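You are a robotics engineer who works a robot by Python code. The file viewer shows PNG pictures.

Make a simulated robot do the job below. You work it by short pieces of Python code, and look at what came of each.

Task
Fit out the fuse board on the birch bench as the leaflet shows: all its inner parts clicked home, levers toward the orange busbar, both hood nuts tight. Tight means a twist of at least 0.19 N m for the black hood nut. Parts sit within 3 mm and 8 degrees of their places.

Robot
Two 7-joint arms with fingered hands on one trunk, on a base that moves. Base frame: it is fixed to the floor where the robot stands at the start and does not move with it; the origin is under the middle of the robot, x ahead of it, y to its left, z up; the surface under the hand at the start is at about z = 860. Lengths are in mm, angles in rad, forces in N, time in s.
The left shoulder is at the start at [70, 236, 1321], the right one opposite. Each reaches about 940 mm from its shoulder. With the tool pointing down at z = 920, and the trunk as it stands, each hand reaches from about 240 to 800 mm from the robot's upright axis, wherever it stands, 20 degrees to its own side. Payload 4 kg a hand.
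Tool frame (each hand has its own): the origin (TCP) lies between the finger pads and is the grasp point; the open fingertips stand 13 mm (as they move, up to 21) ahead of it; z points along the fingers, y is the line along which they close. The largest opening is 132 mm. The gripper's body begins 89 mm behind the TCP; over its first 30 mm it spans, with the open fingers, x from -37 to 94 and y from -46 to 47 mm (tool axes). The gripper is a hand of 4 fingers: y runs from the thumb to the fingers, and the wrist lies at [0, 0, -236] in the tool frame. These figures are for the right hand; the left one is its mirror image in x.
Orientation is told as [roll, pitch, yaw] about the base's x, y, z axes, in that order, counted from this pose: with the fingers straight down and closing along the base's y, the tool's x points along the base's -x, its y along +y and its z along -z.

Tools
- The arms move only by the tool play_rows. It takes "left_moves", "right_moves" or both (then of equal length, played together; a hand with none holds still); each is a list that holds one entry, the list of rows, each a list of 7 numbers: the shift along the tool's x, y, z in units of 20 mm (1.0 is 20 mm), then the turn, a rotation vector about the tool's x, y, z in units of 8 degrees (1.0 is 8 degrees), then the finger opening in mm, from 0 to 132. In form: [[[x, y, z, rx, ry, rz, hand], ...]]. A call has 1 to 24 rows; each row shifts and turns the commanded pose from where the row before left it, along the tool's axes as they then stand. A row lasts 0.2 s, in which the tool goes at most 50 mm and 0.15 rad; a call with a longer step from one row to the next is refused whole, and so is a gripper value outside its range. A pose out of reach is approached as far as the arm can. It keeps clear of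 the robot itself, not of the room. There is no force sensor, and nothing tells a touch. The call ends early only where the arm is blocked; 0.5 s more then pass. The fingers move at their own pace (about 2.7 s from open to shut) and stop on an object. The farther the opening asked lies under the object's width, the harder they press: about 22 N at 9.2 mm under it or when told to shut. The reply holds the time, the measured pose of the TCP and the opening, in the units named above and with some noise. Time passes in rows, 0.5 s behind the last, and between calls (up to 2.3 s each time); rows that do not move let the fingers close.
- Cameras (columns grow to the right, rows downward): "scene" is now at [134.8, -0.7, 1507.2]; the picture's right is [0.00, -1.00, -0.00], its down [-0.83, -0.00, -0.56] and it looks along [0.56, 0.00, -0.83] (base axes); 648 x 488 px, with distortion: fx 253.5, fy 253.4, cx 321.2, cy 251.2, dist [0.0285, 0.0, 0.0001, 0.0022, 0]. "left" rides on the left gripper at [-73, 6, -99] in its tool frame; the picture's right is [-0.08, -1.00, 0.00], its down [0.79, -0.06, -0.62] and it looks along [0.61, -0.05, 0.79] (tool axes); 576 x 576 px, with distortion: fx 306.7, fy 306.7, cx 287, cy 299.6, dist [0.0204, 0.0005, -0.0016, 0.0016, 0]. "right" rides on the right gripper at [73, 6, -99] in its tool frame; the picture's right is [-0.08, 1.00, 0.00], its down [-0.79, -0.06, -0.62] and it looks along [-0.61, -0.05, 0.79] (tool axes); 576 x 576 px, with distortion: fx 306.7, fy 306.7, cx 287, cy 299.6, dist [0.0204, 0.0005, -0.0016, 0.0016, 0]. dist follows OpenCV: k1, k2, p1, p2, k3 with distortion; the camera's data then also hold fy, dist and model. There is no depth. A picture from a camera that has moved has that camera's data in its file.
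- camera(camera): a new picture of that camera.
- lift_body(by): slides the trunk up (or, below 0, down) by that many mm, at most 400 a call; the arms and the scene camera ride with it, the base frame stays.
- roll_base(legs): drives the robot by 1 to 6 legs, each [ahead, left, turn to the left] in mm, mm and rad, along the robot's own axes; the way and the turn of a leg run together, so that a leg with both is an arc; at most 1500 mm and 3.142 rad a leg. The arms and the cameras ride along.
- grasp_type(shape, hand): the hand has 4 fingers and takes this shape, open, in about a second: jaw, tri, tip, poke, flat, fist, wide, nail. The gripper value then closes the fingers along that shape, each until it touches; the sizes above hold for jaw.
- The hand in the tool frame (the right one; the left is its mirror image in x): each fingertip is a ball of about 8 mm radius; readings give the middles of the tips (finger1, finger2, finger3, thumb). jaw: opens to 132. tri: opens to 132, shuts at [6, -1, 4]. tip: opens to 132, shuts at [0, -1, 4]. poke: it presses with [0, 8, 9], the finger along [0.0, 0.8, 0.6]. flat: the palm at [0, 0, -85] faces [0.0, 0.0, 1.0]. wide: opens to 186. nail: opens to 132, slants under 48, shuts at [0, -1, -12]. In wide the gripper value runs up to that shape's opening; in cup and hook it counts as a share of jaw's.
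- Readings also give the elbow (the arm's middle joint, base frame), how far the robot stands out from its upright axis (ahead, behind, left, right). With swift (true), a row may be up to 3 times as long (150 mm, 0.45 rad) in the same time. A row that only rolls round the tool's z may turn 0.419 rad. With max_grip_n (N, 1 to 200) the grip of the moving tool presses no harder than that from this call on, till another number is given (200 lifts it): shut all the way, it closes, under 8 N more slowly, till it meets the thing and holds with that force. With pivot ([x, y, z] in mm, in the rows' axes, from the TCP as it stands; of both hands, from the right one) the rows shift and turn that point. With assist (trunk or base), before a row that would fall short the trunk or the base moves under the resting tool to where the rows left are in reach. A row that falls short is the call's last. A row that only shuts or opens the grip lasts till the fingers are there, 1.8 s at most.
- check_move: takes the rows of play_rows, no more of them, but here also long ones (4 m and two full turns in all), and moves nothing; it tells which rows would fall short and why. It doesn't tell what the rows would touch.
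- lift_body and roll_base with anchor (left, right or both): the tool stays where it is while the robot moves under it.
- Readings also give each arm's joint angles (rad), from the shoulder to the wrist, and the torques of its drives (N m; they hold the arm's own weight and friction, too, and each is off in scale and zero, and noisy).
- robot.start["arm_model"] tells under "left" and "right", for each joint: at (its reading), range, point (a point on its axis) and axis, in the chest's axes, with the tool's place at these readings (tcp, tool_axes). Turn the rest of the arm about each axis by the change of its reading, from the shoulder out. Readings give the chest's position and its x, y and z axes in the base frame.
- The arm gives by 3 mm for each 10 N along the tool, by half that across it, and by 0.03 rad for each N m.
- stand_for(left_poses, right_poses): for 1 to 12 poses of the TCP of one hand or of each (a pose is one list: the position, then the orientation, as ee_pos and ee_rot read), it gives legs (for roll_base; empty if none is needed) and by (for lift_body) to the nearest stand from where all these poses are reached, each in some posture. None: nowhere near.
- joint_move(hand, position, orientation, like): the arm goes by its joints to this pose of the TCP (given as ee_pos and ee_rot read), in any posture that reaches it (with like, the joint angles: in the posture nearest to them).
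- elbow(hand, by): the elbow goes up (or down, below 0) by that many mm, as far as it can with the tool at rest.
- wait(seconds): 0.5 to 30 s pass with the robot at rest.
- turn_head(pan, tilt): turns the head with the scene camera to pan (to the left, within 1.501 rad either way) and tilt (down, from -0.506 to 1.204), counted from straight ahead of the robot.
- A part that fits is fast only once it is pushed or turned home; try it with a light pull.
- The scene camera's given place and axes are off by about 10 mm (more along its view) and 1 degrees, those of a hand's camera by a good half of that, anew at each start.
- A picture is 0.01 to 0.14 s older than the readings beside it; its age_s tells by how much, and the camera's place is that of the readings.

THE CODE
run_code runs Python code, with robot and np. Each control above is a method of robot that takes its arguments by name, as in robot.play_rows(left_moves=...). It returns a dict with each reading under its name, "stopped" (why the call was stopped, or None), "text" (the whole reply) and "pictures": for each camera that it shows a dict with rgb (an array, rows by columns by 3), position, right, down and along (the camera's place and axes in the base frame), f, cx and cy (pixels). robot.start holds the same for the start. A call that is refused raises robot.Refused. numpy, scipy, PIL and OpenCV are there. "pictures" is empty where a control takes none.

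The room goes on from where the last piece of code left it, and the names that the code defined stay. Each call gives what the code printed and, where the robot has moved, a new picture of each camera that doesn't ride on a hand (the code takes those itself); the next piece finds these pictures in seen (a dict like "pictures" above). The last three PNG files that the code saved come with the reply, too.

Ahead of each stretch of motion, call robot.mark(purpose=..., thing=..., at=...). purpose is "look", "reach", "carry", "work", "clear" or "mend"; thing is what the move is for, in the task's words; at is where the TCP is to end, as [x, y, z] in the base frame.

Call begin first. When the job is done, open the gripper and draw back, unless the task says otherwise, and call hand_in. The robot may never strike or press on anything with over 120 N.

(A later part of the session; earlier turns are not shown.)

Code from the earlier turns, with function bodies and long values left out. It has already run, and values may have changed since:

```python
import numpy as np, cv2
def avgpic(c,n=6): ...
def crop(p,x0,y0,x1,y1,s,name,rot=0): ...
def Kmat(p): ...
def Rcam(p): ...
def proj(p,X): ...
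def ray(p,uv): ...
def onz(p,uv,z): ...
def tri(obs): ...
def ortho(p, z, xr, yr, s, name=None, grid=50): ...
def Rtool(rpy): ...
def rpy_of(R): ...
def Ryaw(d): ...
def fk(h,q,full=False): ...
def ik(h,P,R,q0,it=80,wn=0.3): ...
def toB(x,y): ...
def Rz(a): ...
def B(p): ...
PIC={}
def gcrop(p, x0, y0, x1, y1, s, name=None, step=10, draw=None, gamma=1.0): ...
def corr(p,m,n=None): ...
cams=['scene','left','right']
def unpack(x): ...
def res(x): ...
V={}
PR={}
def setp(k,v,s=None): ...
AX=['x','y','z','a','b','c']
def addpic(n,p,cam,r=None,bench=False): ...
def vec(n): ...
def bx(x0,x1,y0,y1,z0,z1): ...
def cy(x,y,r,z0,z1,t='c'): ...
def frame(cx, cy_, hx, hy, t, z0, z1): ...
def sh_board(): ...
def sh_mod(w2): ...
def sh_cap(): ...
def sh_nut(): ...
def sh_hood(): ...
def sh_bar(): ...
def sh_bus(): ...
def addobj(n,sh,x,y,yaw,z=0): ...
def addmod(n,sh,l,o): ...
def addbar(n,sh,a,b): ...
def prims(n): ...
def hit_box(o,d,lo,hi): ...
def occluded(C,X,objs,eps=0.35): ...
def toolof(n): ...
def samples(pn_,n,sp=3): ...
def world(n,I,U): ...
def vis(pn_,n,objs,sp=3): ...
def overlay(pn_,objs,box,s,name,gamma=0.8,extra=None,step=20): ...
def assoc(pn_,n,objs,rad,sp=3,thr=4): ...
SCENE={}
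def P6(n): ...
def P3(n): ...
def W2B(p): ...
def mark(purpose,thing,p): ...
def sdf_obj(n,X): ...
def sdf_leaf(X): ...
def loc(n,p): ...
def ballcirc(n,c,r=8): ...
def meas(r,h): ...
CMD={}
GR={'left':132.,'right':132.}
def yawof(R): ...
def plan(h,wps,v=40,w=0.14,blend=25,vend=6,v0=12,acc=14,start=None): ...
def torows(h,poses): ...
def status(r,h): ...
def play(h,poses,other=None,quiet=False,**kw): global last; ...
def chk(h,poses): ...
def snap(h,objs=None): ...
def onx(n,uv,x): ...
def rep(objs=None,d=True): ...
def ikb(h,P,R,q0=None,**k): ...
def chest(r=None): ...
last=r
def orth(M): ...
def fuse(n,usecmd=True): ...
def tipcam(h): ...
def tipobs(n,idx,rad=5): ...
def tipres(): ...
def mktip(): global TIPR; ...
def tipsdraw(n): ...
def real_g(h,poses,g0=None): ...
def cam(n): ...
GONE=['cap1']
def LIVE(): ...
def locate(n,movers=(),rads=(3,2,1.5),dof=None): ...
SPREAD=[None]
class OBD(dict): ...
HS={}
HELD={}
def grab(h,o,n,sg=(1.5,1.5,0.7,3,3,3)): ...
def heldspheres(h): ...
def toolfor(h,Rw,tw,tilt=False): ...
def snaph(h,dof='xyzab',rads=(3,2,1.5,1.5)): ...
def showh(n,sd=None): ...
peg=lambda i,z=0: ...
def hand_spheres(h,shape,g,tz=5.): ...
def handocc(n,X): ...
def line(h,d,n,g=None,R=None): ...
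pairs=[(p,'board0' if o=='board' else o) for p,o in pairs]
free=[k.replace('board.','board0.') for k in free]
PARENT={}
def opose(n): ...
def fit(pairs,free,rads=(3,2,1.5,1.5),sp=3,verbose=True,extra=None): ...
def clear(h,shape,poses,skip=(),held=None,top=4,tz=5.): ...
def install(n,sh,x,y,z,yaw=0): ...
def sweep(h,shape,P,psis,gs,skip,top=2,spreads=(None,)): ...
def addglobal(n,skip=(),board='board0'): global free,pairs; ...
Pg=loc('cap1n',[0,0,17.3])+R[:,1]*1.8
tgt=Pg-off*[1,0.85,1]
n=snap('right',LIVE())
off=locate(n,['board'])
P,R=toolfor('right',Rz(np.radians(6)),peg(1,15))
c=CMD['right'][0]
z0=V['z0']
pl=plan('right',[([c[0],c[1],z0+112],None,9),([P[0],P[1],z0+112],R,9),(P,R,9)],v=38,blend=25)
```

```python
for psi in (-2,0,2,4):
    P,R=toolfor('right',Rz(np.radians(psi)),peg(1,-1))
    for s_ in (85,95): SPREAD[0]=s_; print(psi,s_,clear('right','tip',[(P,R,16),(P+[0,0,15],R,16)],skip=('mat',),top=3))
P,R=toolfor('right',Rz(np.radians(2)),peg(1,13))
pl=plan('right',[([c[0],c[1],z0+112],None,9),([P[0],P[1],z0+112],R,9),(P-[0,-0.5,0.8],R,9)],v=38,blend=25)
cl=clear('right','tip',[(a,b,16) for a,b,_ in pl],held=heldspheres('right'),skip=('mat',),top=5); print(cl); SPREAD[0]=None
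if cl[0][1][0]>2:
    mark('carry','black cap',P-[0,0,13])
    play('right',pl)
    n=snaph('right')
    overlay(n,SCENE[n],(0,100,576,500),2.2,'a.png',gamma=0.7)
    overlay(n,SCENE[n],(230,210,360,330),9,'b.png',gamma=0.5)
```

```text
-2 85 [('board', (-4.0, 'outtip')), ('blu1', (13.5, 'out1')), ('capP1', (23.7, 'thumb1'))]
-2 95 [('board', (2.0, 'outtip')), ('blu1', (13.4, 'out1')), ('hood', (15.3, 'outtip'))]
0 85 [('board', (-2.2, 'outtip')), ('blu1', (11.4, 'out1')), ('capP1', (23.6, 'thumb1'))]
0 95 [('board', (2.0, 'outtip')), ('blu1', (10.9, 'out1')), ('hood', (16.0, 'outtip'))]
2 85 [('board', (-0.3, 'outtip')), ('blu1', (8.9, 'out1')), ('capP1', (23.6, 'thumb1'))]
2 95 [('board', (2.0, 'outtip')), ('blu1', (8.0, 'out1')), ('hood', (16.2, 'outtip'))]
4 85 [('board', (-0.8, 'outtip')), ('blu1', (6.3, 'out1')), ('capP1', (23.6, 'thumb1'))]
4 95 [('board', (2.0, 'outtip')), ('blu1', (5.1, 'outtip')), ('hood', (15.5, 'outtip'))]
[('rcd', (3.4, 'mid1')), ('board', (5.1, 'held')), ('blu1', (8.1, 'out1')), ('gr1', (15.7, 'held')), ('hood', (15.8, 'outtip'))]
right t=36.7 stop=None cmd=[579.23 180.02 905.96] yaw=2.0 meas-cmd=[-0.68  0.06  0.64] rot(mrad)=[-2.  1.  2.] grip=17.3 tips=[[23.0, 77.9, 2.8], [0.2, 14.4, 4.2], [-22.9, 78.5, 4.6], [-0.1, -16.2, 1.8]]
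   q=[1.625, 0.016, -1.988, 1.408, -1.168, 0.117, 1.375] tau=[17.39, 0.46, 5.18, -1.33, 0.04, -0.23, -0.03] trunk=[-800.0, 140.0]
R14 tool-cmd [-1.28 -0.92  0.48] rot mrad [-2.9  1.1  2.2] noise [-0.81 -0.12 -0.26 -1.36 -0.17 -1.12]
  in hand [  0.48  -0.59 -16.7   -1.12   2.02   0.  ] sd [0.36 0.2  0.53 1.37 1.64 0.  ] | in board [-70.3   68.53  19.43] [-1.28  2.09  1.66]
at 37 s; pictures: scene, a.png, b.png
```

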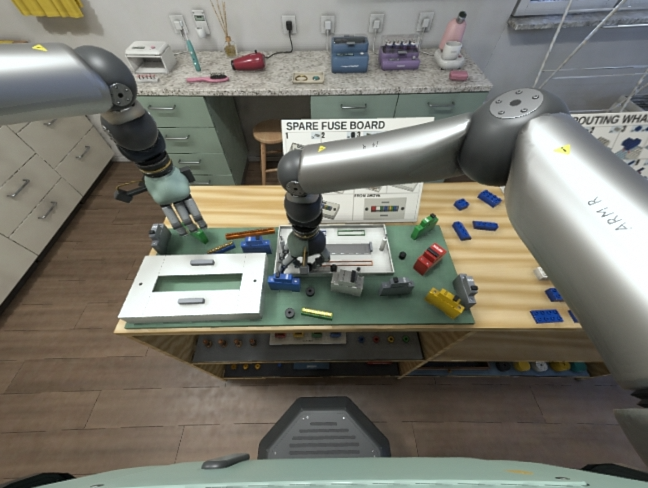

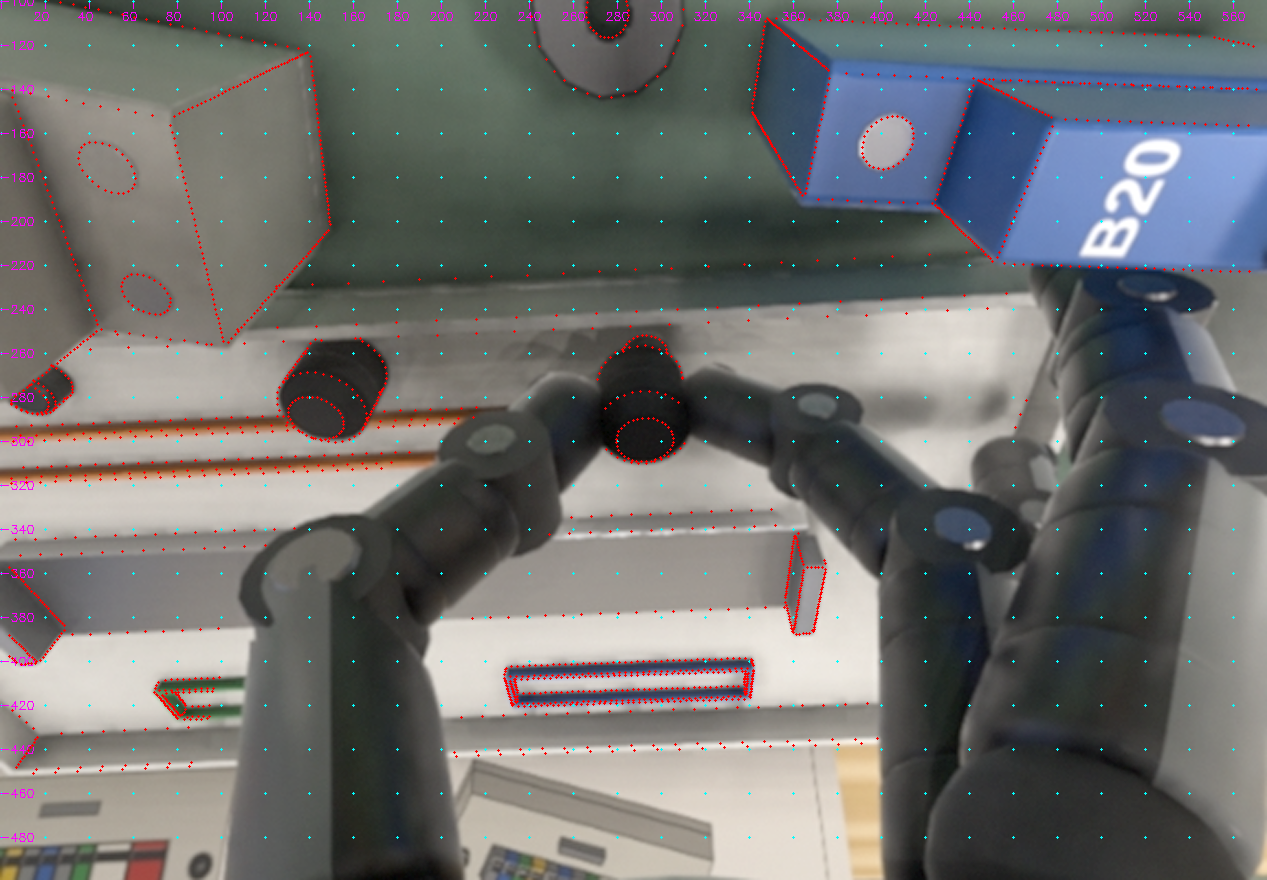

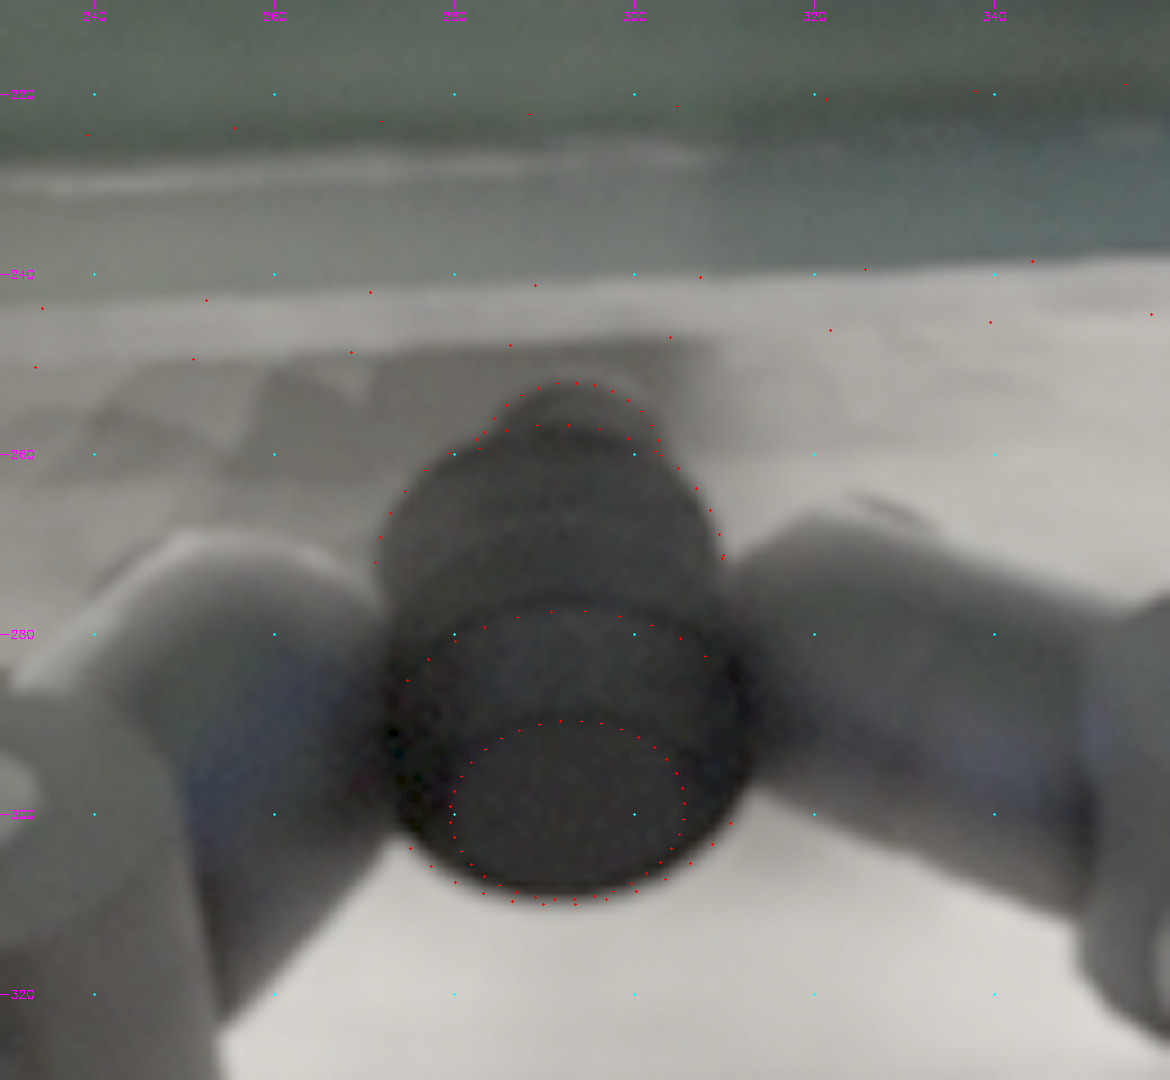

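```python
def recentre(o,keys,sg):
    for a,s in zip(keys,sg): PR[f'{o}.{a}']=(V[f'{o}.{a}'],s)
def fith(n,dof='xyzab',rads=(3,2,1.5,1.5),bd='xyc'):
    b=HELD[PIC[n]['cam']]; recentre('board','xyc',(2,2,1))
    sd=fit([(n,a) for a in SCENE[n]],P6(n)+[f'{b}.{a}' for a in dof]+['board.'+a for a in bd],rads=rads,verbose=False); showh(n,sd); print('  board',vec('board'))
def snaph(h,dof='xyzab',rads=(3,2,1.5,1.5),usecmd=True,bd='xyc'):
    n=snap(h,LIVE()); fuse(n,usecmd); SCENE[n].append(f'{HELD[h]}@{n}'); fith(n,dof,rads,bd); return n
def offs(n): R,t=toolof(n); return t-PIC[n]['cmd'][0],R@PIC[n]['cmd'][1].T
fith(n); off,_=offs(n)
Rw=Rz(np.radians(5.5)); P1,R=toolfor('right',Rw,peg(1,10)); P2,_=toolfor('right',Rw,peg(1,-3.8))
SPREAD[0]=77; print(clear('right','tip',[(P2+[0,0,3.8],R,16)],skip=('mat',),top=3)); SPREAD[0]=None
pl=[(P1-off+[0,0,1],R,9),(P1-off,R,9)]+[(P1-off+(P2-P1)*s,R,9) for s in (.2,.4,.6,.8,1)]
mark('work','black cap',P2+[0,0,3.8])
play('right',pl)
PR['cap1nh.z']=(V['cap1nh.z'],1.5); recentre('cap1nh','xy',(.5,.5))
n=snaph('right',dof='xyz',usecmd=False)
overlay(n,SCENE[n],(200,210,390,340),6,'b.png',gamma=0.5)
```

```text
R14 tool-cmd [-1.49 -1.    0.51] rot mrad [-1.2  1.2 -0. ] noise [-1.   -0.2  -0.22  0.33 -0.1  -3.32]
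  in hand [  0.49  -0.6  -16.69  -1.11   2.02   0.  ] sd [0.36 0.2  0.53 1.37 1.64 0.  ] | in board [-70.31  68.14  19.46] [-1.18  2.09  1.76]
  board [648.82 110.56   0.     0.     0.     0.23]
[('board', (3.0, 'thumbtip')), ('blu1', (5.0, 'out1')), ('capP1', (24.9, 'thumb1'))]
right t=38.2 stop=None cmd=[580.43 181.71 889.18] yaw=5.5 meas-cmd=[-0.54 -0.89  3.92] rot(mrad)=[-3.  4.  5.] grip=17.3 tips=[[23.0, 77.9, 2.8], [0.2, 14.4, 4.2], [-22.9, 78.5, 4.6], [-0.1, -16.2, 1.8]]
   q=[1.604, -0.005, -2.012, 1.368, -1.143, 0.117, 1.3] tau=[15.77, -0.22, 4.16, -1.94, 0.27, -0.64, -0.17] trunk=[-800.0, 140.0]
R15 tool-cmd [-0.64 -0.97  2.8 ] rot mrad [-2.   2.1 -0.2] noise [-0.25  0.14 -0.95  1.42 -0.77 -3.78]
  in hand [  0.54  -0.56 -16.31  -1.11   2.02   0.  ] sd [0.46 0.16 0.55 0.   0.   0.  ] | in board [-68.25  69.88   5.35] [-1.22  2.15  5.28]
  board [648.84 110.57   0.     0.     0.     0.21]
at 38 s; pictures: scene, b.png
```

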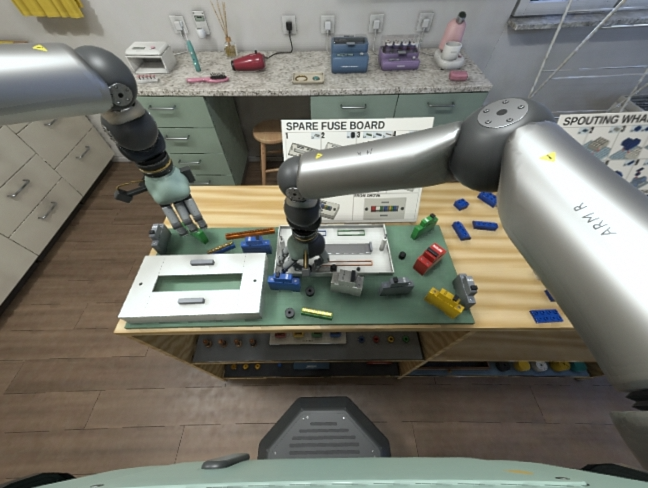

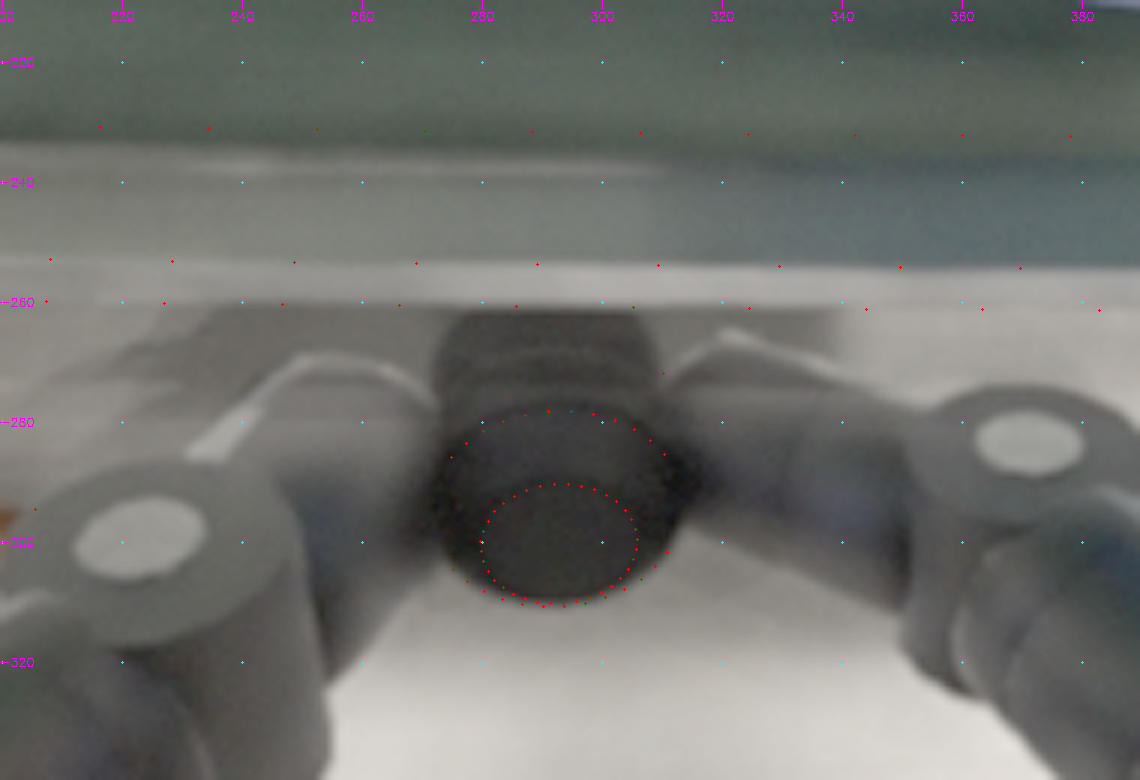

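```python
def pull(h,dz,dof='z',nrow=2):
    b0=vec('board').copy(); play(h,line(h,[0,0,dz],nrow))
    for a,s in zip('zab',(2,1,1)): PR['board.'+a]=(0,s)
    recentre(HELD[h],'z',(1,))
    n=snaph(h,dof=dof,usecmd=False,bd='xyzabc')
    return n,b0
def setboard(b0):
    for a,v_ in zip(AX,b0): V['board.'+a]=v_
n,b0=pull('right',5.8)
overlay(n,SCENE[n],(200,210,390,340),6,'b.png',gamma=0.5)
```

```text
right t=39.1 stop=None cmd=[580.43 181.71 894.98] yaw=5.5 meas-cmd=[-0.59 -1.74 -0.28] rot(mrad)=[-3.  4.  5.] grip=17.2 tips=[[23.0, 77.9, 2.8], [0.2, 14.4, 4.2], [-22.9, 78.5, 4.6], [-0.1, -16.2, 1.8]]
   q=[1.632, -0.005, -2.03, 1.386, -1.131, 0.141, 1.319] tau=[18.14, 0.34, 4.96, -2.23, -0.14, -0.41, -0.14] trunk=[-800.0, 140.0]
R16 tool-cmd [-0.25 -1.11  0.25] rot mrad [-1.7  3.3 -0.3] noise [-0.01  0.78  0.28  1.36 -0.05 -3.79]
  in hand [  0.54  -0.56 -17.04  -1.11   2.02   0.  ] sd [0.   0.   0.15 0.   0.   0.  ] | in board [-67.94  69.79   7.98] [-1.26  2.21  5.25]
  board [648.93 110.55  -0.2    0.06   0.01   0.23]
at 39 s; pictures: scene, b.png
```

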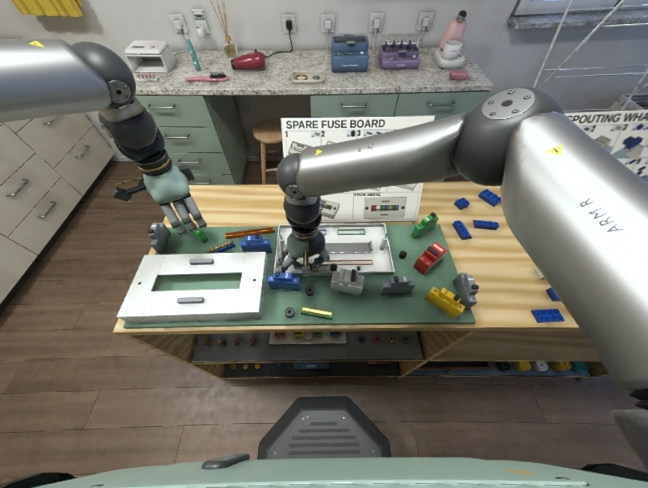

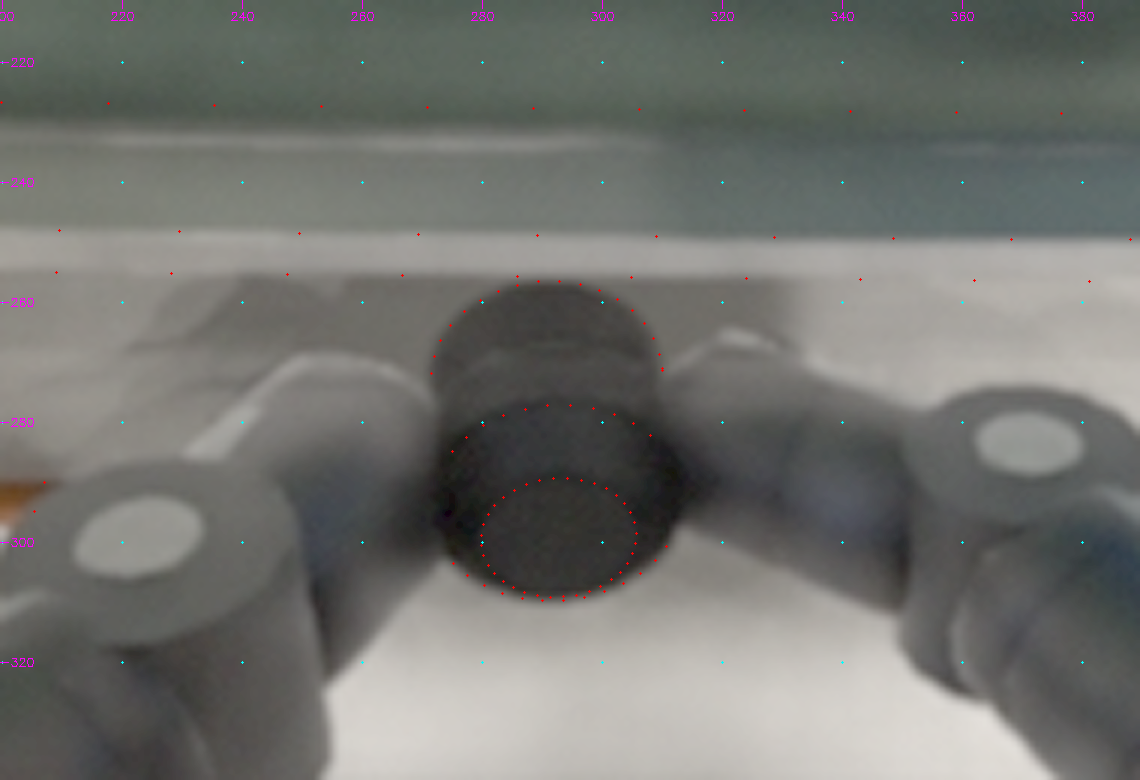

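```python
setboard(b0); off,_=offs(n); off=np.array([-0.3,-1.05,0.5])
Rw=Rz(np.radians(5.5)); P1,R=toolfor('right',Rw,peg(1,9.5)); P2,_=toolfor('right',Rw,peg(1,-6.5))
print(P1-off-CMD['right'][0])
c=CMD['right'][0]
pl=[(c+[0,0,4],R,4),(np.r_[c[:2],P1[2]-off[2]],R,4),(P1-off,R,4),(P1-off,R,4)]+[(P1-off+(P2-P1)*s,R,4) for s in (.2,.4,.6,.75,.9,1)]
mark('work','black cap',P2+[0,0,6.5])
play('right',pl)
PR['cap1nh.z']=(V['cap1nh.z'],1.5); recentre('cap1nh','xy',(.5,.5))
n=snaph('right',dof='xyz',usecmd=False)
overlay(n,SCENE[n],(200,210,390,340),6,'a.png',gamma=0.5)
```

```text
[-1.18  0.05  7.85]
right t=41.2 stop=None cmd=[579.25 181.76 886.83] yaw=5.5 meas-cmd=[-0.9  -2.06  4.17] rot(mrad)=[-1. -1.  4.] grip=17.4 tips=[[23.0, 77.9, 2.8], [0.2, 14.4, 4.2], [-22.9, 78.5, 4.6], [-0.1, -16.2, 1.8]]
   q=[1.621, -0.007, -2.03, 1.381, -1.129, 0.131, 1.316] tau=[13.28, -0.03, 3.69, -0.35, 0.14, 0.29, -0.03] trunk=[-800.0, 140.0]
R17 tool-cmd [-0.06 -1.51  4.76] rot mrad [-2.1  1.  -1. ] noise [ 0.06  0.95  0.41 -0.19  1.71 -4.98]
  in hand [  0.68  -0.54 -15.94  -1.11   2.02   0.  ] sd [0.46 0.16 0.55 0.   0.   0.  ] | in board [-68.69  69.85   5.34] [-1.23  2.09  5.28]
  board [648.8  110.1    0.     0.     0.     0.16]
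at 41 s; pictures: scene, a.png
```

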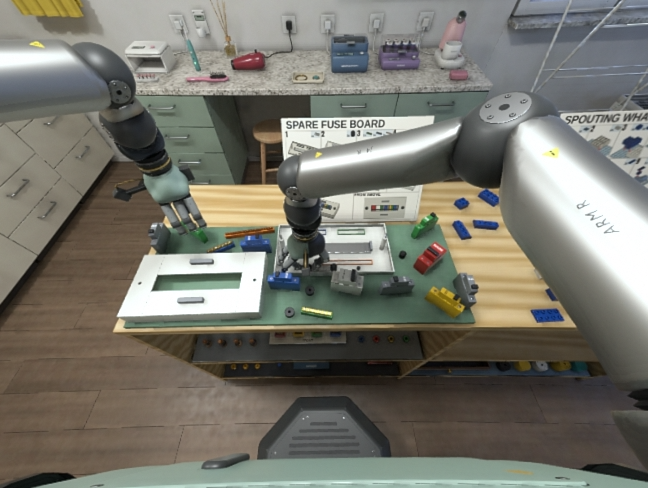

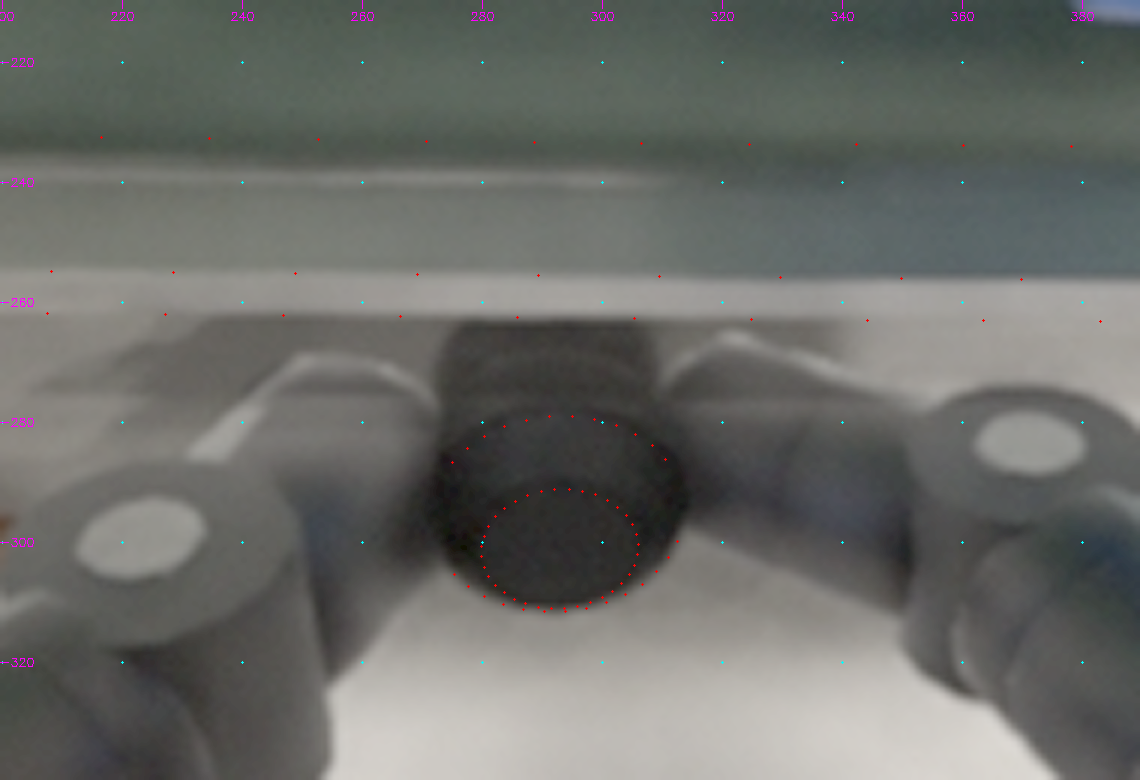

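```python
n,b0=pull('right',7.8,nrow=3)
overlay(n,SCENE[n],(200,210,390,340),6,'b.png',gamma=0.5)
```

```text
right t=42.0 stop=None cmd=[579.25 181.76 894.63] yaw=5.5 meas-cmd=[-0.6  -0.7  -2.13] rot(mrad)=[-3.  4.  6.] grip=17.2 tips=[[23.0, 77.9, 2.8], [0.2, 14.4, 4.2], [-22.9, 78.5, 4.6], [-0.1, -16.2, 1.8]]
   q=[1.625, -0.003, -2.025, 1.389, -1.133, 0.133, 1.319] tau=[18.35, 0.77, 5.89, -0.97, -0.24, 0.05, -0.06] trunk=[-800.0, 140.0]
R18 tool-cmd [ 0.02 -1.07 -2.34] rot mrad [-1.   3.9  0.1] noise [ 0.22  0.42 -0.71  2.    0.47 -4.46]
  in hand [  0.68  -0.54 -16.82  -1.11   2.02   0.  ] sd [0.   0.   0.19 0.   0.   0.  ] | in board [-68.71  69.88   5.31] [-1.22  2.23  5.25]
  board [648.94 110.63  -0.28   0.07   0.03   0.25]
at 42 s; pictures: scene, b.png
```

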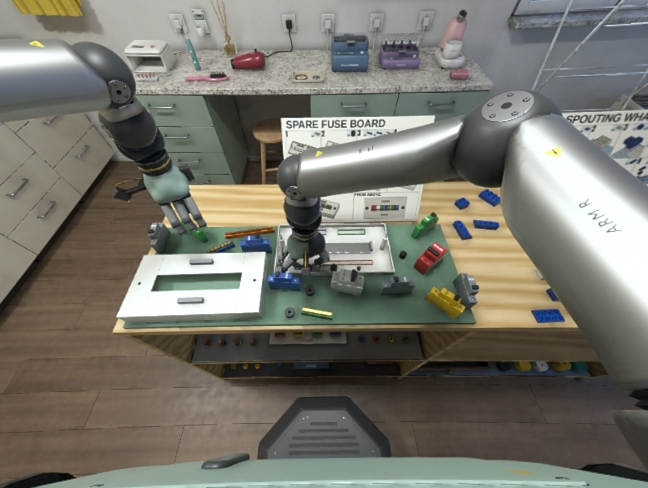

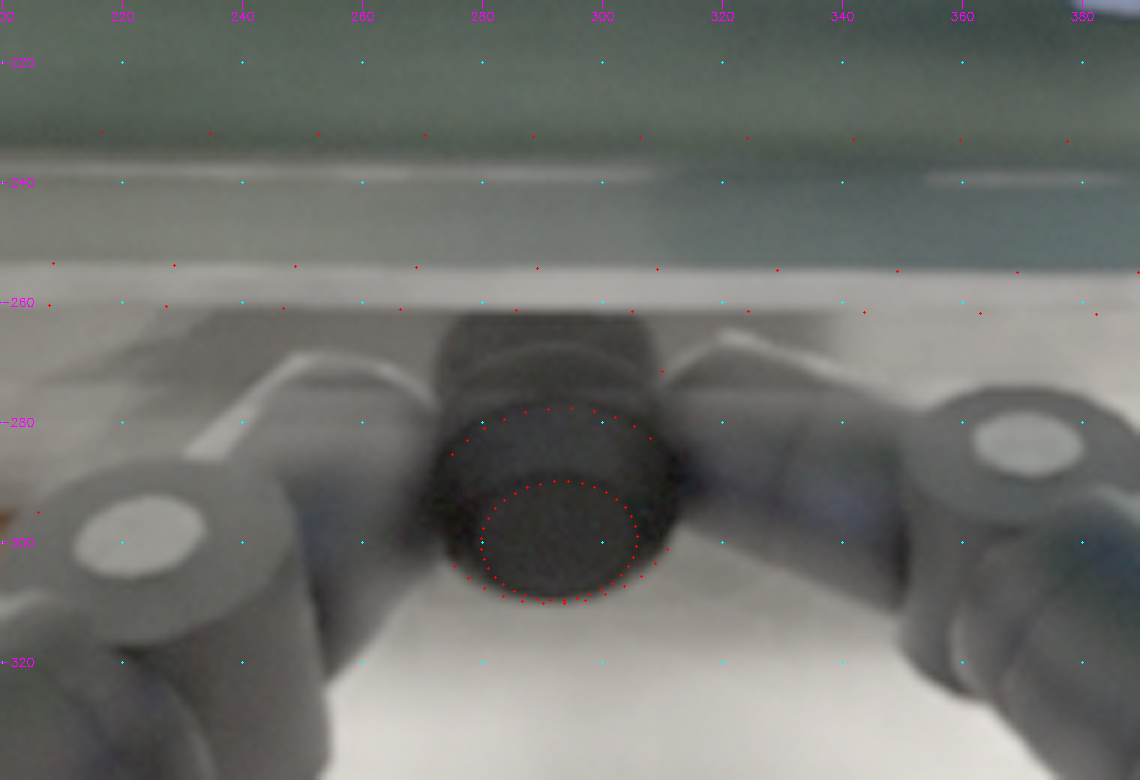

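```python
setboard(b0); install('capP0','cap',V['pegV'],V['pegD'],V['bF']); HELD.pop('right')
for a in AX: V['board.'+a]=V['board0.'+a]
print('cap3'); sweep('right','tip',loc('cap3',[0,0,17.3]),list(range(30,100,4)),(17,25),('cap3','mat'),spreads=(102,92))
```

```text
cap3
30 [('board', (-0.3, 'mid1')), ('main', (24.1, 'thumb2'))] [('board', (-3.9, 'outtip')), ('main', (24.1, 'thumb2'))]
34 [('board', (0.6, 'mid1')), ('grnR', (23.5, 'thumb2'))] [('board', (0.1, 'outtip')), ('grnR', (23.5, 'thumb2'))]
38 [('board', (1.7, 'mid1')), ('gr1', (18.4, 'outtip'))] [('board', (1.7, 'mid1')), ('grnR', (21.4, 'thumb2'))]
42 [('board', (2.9, 'mid1')), ('gr1', (13.5, 'outtip'))] [('board', (2.9, 'mid1')), ('gr1', (19.5, 'outtip'))]
46 [('board', (1.7, 'outtip')), ('gr1', (9.0, 'outtip'))] [('board', (2.2, 'outtip')), ('gr1', (15.6, 'outtip'))]
50 [('board', (1.3, 'outtip')), ('gr1', (5.0, 'outtip'))] [('board', (-2.8, 'outtip')), ('gr1', (12.0, 'outtip'))]
54 [('gr1', (1.3, 'outtip')), ('board', (3.0, 'outtip'))] [('board', (-5.0, 'outtip')), ('gr1', (8.9, 'outtip'))]
58 [('gr1', (-1.8, 'outtip')), ('board', (6.5, 'outtip'))] [('board', (-4.0, 'outtip')), ('gr1', (6.1, 'outtip'))]
62 [('gr1', (-4.6, 'outtip')), ('board', (10.4, 'outtip'))] [('board', (-0.1, 'outtip')), ('gr1', (3.8, 'outtip'))]
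66 [('gr1', (-6.8, 'outtip')), ('board', (13.6, 'mid1'))] [('gr1', (1.9, 'outtip')), ('board', (3.6, 'outtip'))]
70 [('gr1', (-8.6, 'outtip')), ('board', (15.8, 'mid1'))] [('gr1', (0.4, 'outtip')), ('board', (6.9, 'outtip'))]
74 [('gr1', (-9.8, 'outtip')), ('board', (18.0, 'mid1'))] [('gr1', (-0.5, 'outtip')), ('board', (9.9, 'out0'))]
78 [('gr1', (-4.1, 'outtip')), ('board', (20.3, 'mid1'))] [('gr1', (1.7, 'outtip')), ('board', (12.4, 'out0'))]
82 [('gr1', (-0.7, 'outtip')), ('main', (18.9, 'mid1'))] [('gr1', (7.0, 'outtip')), ('board', (14.7, 'out0'))]
86 [('gr1', (-3.6, 'outtip')), ('main', (16.3, 'mid1'))] [('gr1', (6.2, 'outtip')), ('main', (16.3, 'mid1'))]
90 [('gr1', (-6.0, 'outtip')), ('main', (13.6, 'mid1'))] [('gr1', (3.8, 'outtip')), ('main', (13.3, 'out1'))]
94 [('gr1', (-8.0, 'outtip')), ('main', (10.8, 'mid1'))] [('gr1', (1.9, 'outtip')), ('main', (8.8, 'out1'))]
98 [('gr1', (-9.4, 'outtip')), ('main', (8.0, 'mid1'))] [('gr1', (0.5, 'outtip')), ('main', (4.1, 'out1'))]
at 42 s; pictures: none, as the robot has not moved
```

```python
def release(h,dz,g,thing,to):
    c=CMD[h][0]+[0,0,dz]; mark('clear',thing,to)
    play(h,[(c,CMD[h][1],GR[h]),(c,CMD[h][1],g)],quiet=True); status(last,h); return c
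z0=V['z0']; c=CMD['right'][0]
c=release('right',-2.5,26,'black cap',[c[0],c[1],z0+100])
R=Ryaw(43); Pg=loc('cap3',[0,0,17.3])
pl=plan('right',[([c[0],c[1],z0+106],None,26),([Pg[0],Pg[1],z0+106],R,26),(Pg+[0,0.5,24],R,26)],v=42,blend=20)
SPREAD[0]=90; a=clear('right','tip',pl,skip=('mat',),top=4); SPREAD[0]=102; b=clear('right','tip',pl,skip=('mat',),top=4); SPREAD[0]=None; print(len(pl),a,b)
if min(a[0][1][0],b[0][1][0])>1.5:
    mark('reach','black cap',Pg)
    play('right',pl)
    n=snap('right',LIVE()); fuse(n); recentre('board','xyc',(2,2,1))
    off=locate(n,['cap3','board'])
    fit([(n,'capP1'),(n,'capP0')],['capP1.z','capP0.z'],rads=(3,2,1.5)); print(vec('capP1'),vec('capP0'))
    overlay(n,SCENE[n],(0,0,576,576),2.2,'a.png',gamma=0.7)
```

```text
right t=43.7 stop=None cmd=[579.25 181.76 892.13] yaw=5.5 meas-cmd=[-0.35 -4.41 -0.03] rot(mrad)=[-9.  5. -1.] grip=26.2 tips=[[22.7, 96.9, -8.4], [0.3, 19.0, 4.9], [-23.3, 85.0, 1.2], [0.0, -23.2, 3.1]]
   q=[1.625, -0.005, -2.026, 1.386, -1.138, 0.133, 1.321] tau=[17.17, -2.84, 6.61, -1.2, 1.24, 0.14, -0.26] trunk=[-800.0, 140.0]
12 [('blu1', (3.5, 'outtip')), ('capP0', (8.5, 'thumbtip')), ('board', (12.1, 'midtip')), ('cap3', (14.8, 'thumbtip'))] [('blu1', (1.7, 'outtip')), ('capP0', (8.5, 'thumbtip')), ('hood', (9.6, 'outtip')), ('board', (12.1, 'midtip'))]
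right t=47.1 stop=None cmd=[625.88 -90.54 911.61] yaw=43.0 meas-cmd=[-0.7  -0.92  1.09] rot(mrad)=[1. 1. 2.] grip=27.5 tips=[[23.4, 101.6, -9.8], [-0.7, 20.5, 4.7], [-22.6, 102.1, -11.9], [0.0, -23.2, 3.1]]
   q=[1.772, 0.583, -2.201, 1.592, -1.047, 0.155, 0.255] tau=[16.89, -1.65, 4.92, -2.05, -0.12, -0.01, -0.07] trunk=[-800.0, 140.0]
R19 tool [626.34 -91.35 912.44] tool-cmd [ 0.45 -0.8   0.82] rot mrad [ 1.9  2.1 -0.4] noise [ 0.56  0.12 -0.13  1.42  2.07 -2.21]
   cap3 [626.16 -90.79   0.     0.     0.     0.  ] sd [0.11 0.11]
   board [650.01 112.2    0.     0.     0.     0.2 ] sd [0.13 0.07 0.05]
Traceback (most recent call last):
  File "code53", line 15, in <module>
    fit([(n,'capP1'),(n,'capP0')],['capP1.z','capP0.z'],rads=(3,2,1.5)); print(vec('capP1'),vec('capP0'))
    ~~~^^^^^^^^^^^^^^^^^^^^^^^^^^^^^^^^^^^^^^^^^^^^^^^^^^^^^^^^^^^^^^^^
  File "code41", line 19, in fit
    offs=np.cumsum([0]+[len(a['I']) for a in A]); w=np.concatenate([a['w'] for a in A])
                                                    ~~~~~~~~~~~~~~^^^^^^^^^^^^^^^^^^^^^
ValueError: need at least one array to concatenate
at 47 s; pictures: scene
```

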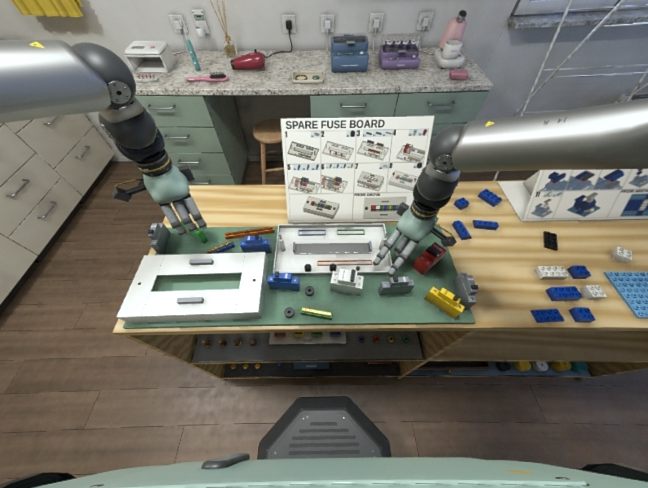

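```python
overlay(n,SCENE[n],(0,0,576,576),2.2,'a.png',gamma=0.7)
ns=snap('scene',LIVE()); 
fit([(ns,o) for o in ['hood','blu1','blu2','rcd','gr1','yel','gr2','gbar','nutA','nutB','gr3','bus','bbar']],P6(ns),rads=(2,1.5)); print(vec(ns))
b1=vec('board').copy(); fit([(ns,'board')],P3('board'),rads=(2,1.5,1.5)); print(vec('board')); setboard(b1)
overlay(ns,SCENE[ns],(250,205,420,330),7,'b.png')
```

```text
n 1253 med|e| 0.25 last step 0.05
[ 0.37 -0.19 -0.26  0.52  0.14 -0.19]
n 727 med|e| 0.29 last step 0.03
[649.02 112.02   0.     0.     0.     0.4 ]
at 47 s; pictures: a.png, b.png
```

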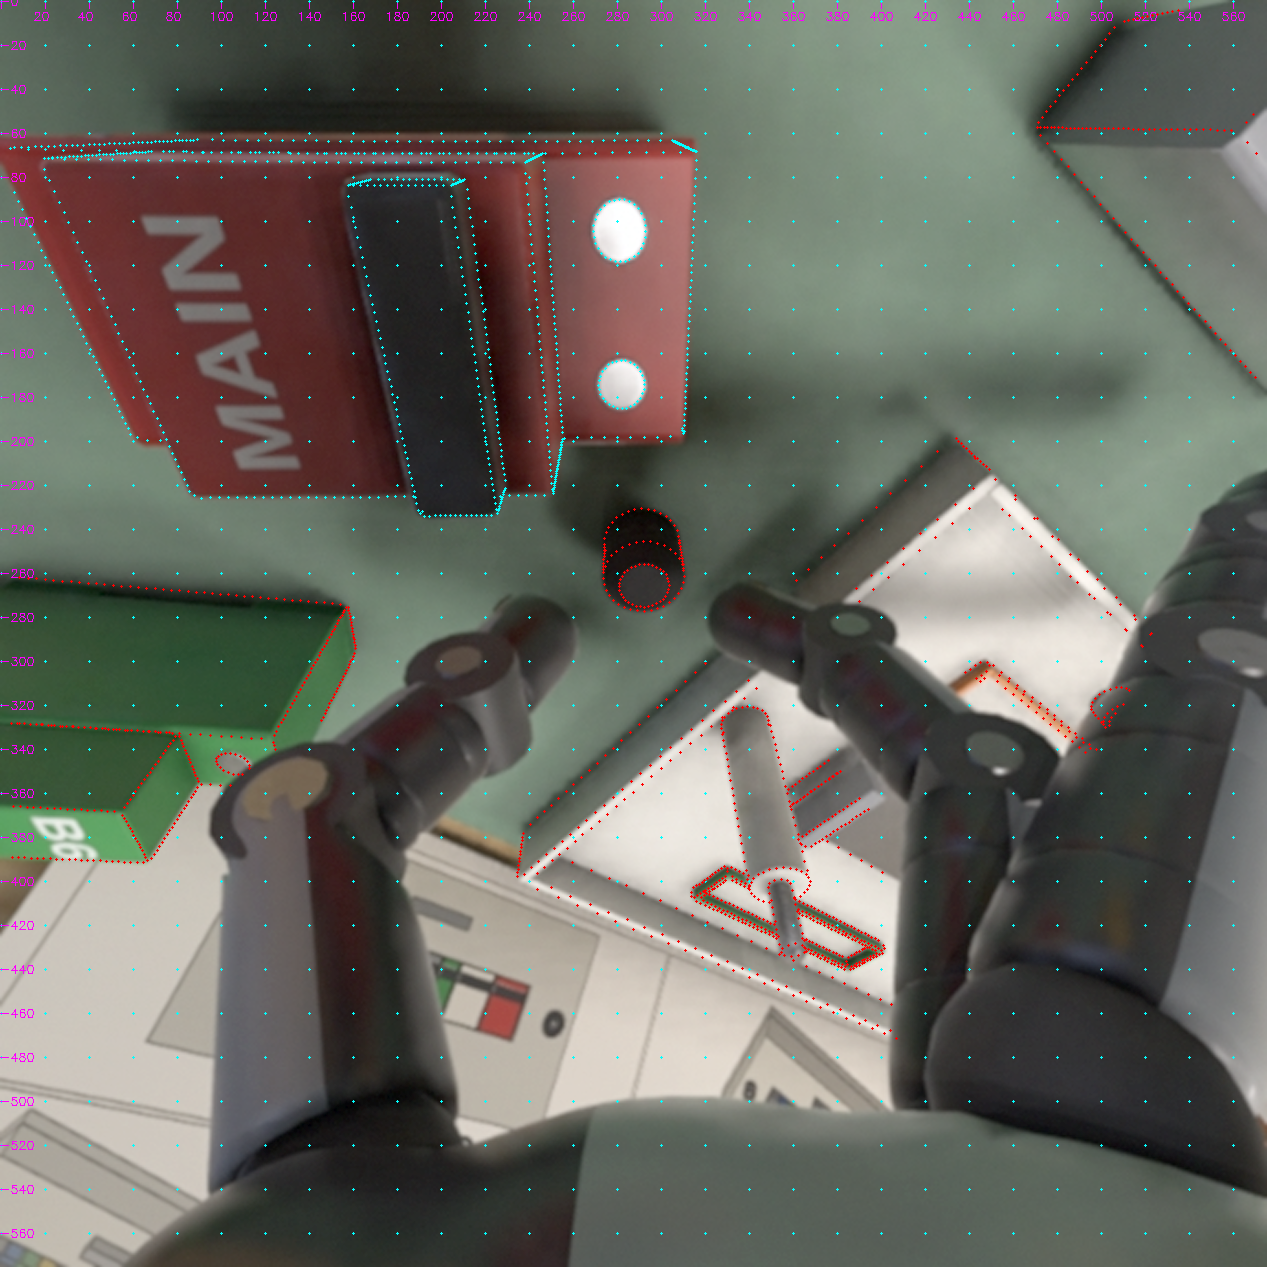

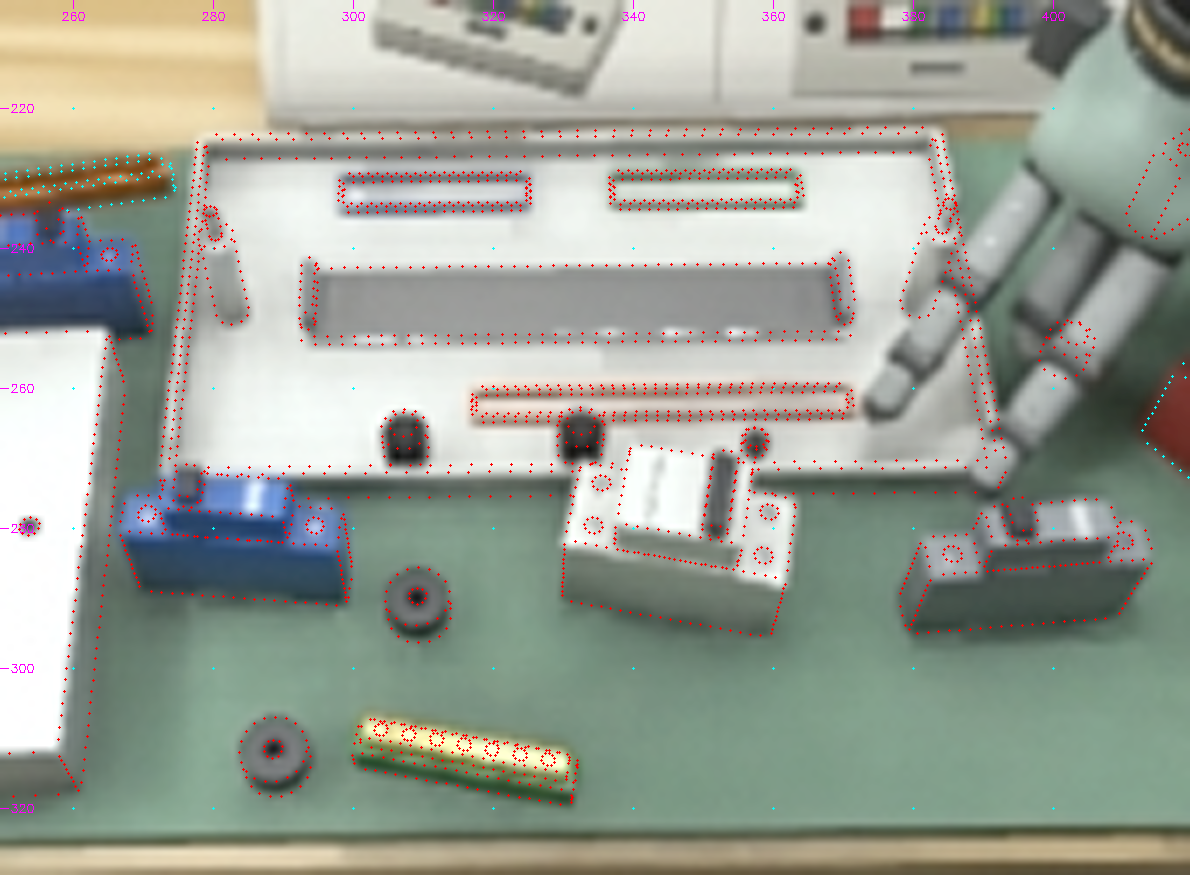

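```python
setboard([649.4,111.8,0,0,0,0.35])
R=Ryaw(43); Pg=loc('cap3',[0,0,17.3]); tgt=Pg-off*[0.7,1,0.8]
SPREAD[0]=102; print(clear('right','tip',[(Pg,R,26)],skip=('mat',))); 
HS['cap3h']='cap'
for a,val,s in zip(AX,(0.3,-0.4,-17.2,0,0,0),(1.5,1.5,0.7,3,3,1)): setp(f'cap3h.{a}',val,s)
HELD['right']='cap3h'; GONE.append('cap3')
pl1=plan('right',[(tgt+[0,0,17],None,26),(tgt,None,26)],v=9,vend=3,blend=3); pl1+=[(tgt,R,4)]
P,R2=toolfor('right',Rz(np.radians(174)),peg(-1,13)); z0=V['z0']
pl2=plan('right',[([tgt[0],tgt[1],z0+112],None,4),([P[0],P[1],z0+112],R2,4),(P+[0,0.7,-0.6],R2,4)],v=38,blend=25,w=0.145,start=(tgt,R,4))
for s_ in (77,92): SPREAD[0]=s_; print(len(pl2),clear('right','tip',[(a,b,17) for a,b,_ in pl2],held=heldspheres('right'),skip=('mat',),top=4))
SPREAD[0]=None; print(len(pl1))
print(ikb('right',P,R2))
```

```text
[('board', (3.6, 'mid1')), ('cap3', (3.8, 'midtip')), ('gr1', (12.7, 'outtip')), ('grnR', (19.0, 'thumb2'))]
22 [('board', (5.0, 'outtip')), ('gr1', (22.1, 'out1')), ('rcd', (29.4, 'thumb1')), ('grnR', (29.6, 'thumb2'))]
22 [('board', (5.3, 'held')), ('gr1', (18.6, 'outtip')), ('rcd', (29.4, 'thumb1')), ('grnR', (29.6, 'thumb2'))]
4
(array([ 1.65,  0.38, -2.  ,  1.65, -1.17,  0.04, -1.77]), np.float64(1.6140428288623166e-13), np.float64(5.480056364799772e-16), np.float64(0.2989006593698784))
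at 47 s; pictures: none, as the robot has not moved
```

```python
r=play('right',pl1)
if 12<r['right_grip_width']<20:
    mark('carry','black cap',P-[0,0,13])
    play('right',pl2)
    n=snaph('right',rads=(4,3,2,1.5))
    overlay(n,SCENE[n],(0,0,576,500),2.2,'a.png',gamma=0.7)
    overlay(n,SCENE[n],(230,210,360,330),9,'b.png',gamma=0.5)
```

```text
right t=49.2 stop=None cmd=[625.85 -89.98 886.95] yaw=43.0 meas-cmd=[-0.97 -0.84  0.95] rot(mrad)=[1. 1. 2.] grip=17.5 tips=[[23.4, 96.7, -6.9], [0.3, 13.9, 4.1], [-23.3, 98.9, -9.4], [0.2, -16.7, 1.3]]
   q=[1.721, 0.569, -2.208, 1.557, -1.014, 0.131, 0.243] tau=[16.72, -0.76, 4.68, -1.77, -0.04, -0.14, -0.09] trunk=[-800.0, 140.0]
right t=54.0 stop=None cmd=[581.03  41.77 906.39] yaw=174.0 meas-cmd=[-0.17 -0.74  1.41] rot(mrad)=[-2.  2. -2.] grip=16.6 tips=[[23.0, 87.4, 0.4], [0.3, 13.9, 4.1], [-23.4, 77.2, 4.3], [0.0, -15.6, 2.3]]
   q=[1.789, 0.307, -2.224, 1.695, -0.967, 0.136, -1.665] tau=[17.3, 0.3, 4.49, -1.53, -0.01, -0.27, -0.03] trunk=[-800.0, 140.0]
R21 tool-cmd [ 0.36 -1.36  0.2 ] rot mrad [-2.1  2.6 -2.1] noise [ 0.34 -0.49 -0.4  -0.33  0.2  -0.02]
  in hand [  0.33  -0.98 -16.72  -0.76   0.37   0.  ] sd [0.4  0.21 0.56 1.44 1.58 0.  ] | in board [-68.4  -70.19  19.56] [ -0.62   0.24 173.56]
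  board [649.14 111.95   0.     0.     0.     0.31]
at 54 s; pictures: scene, a.png, b.png
```

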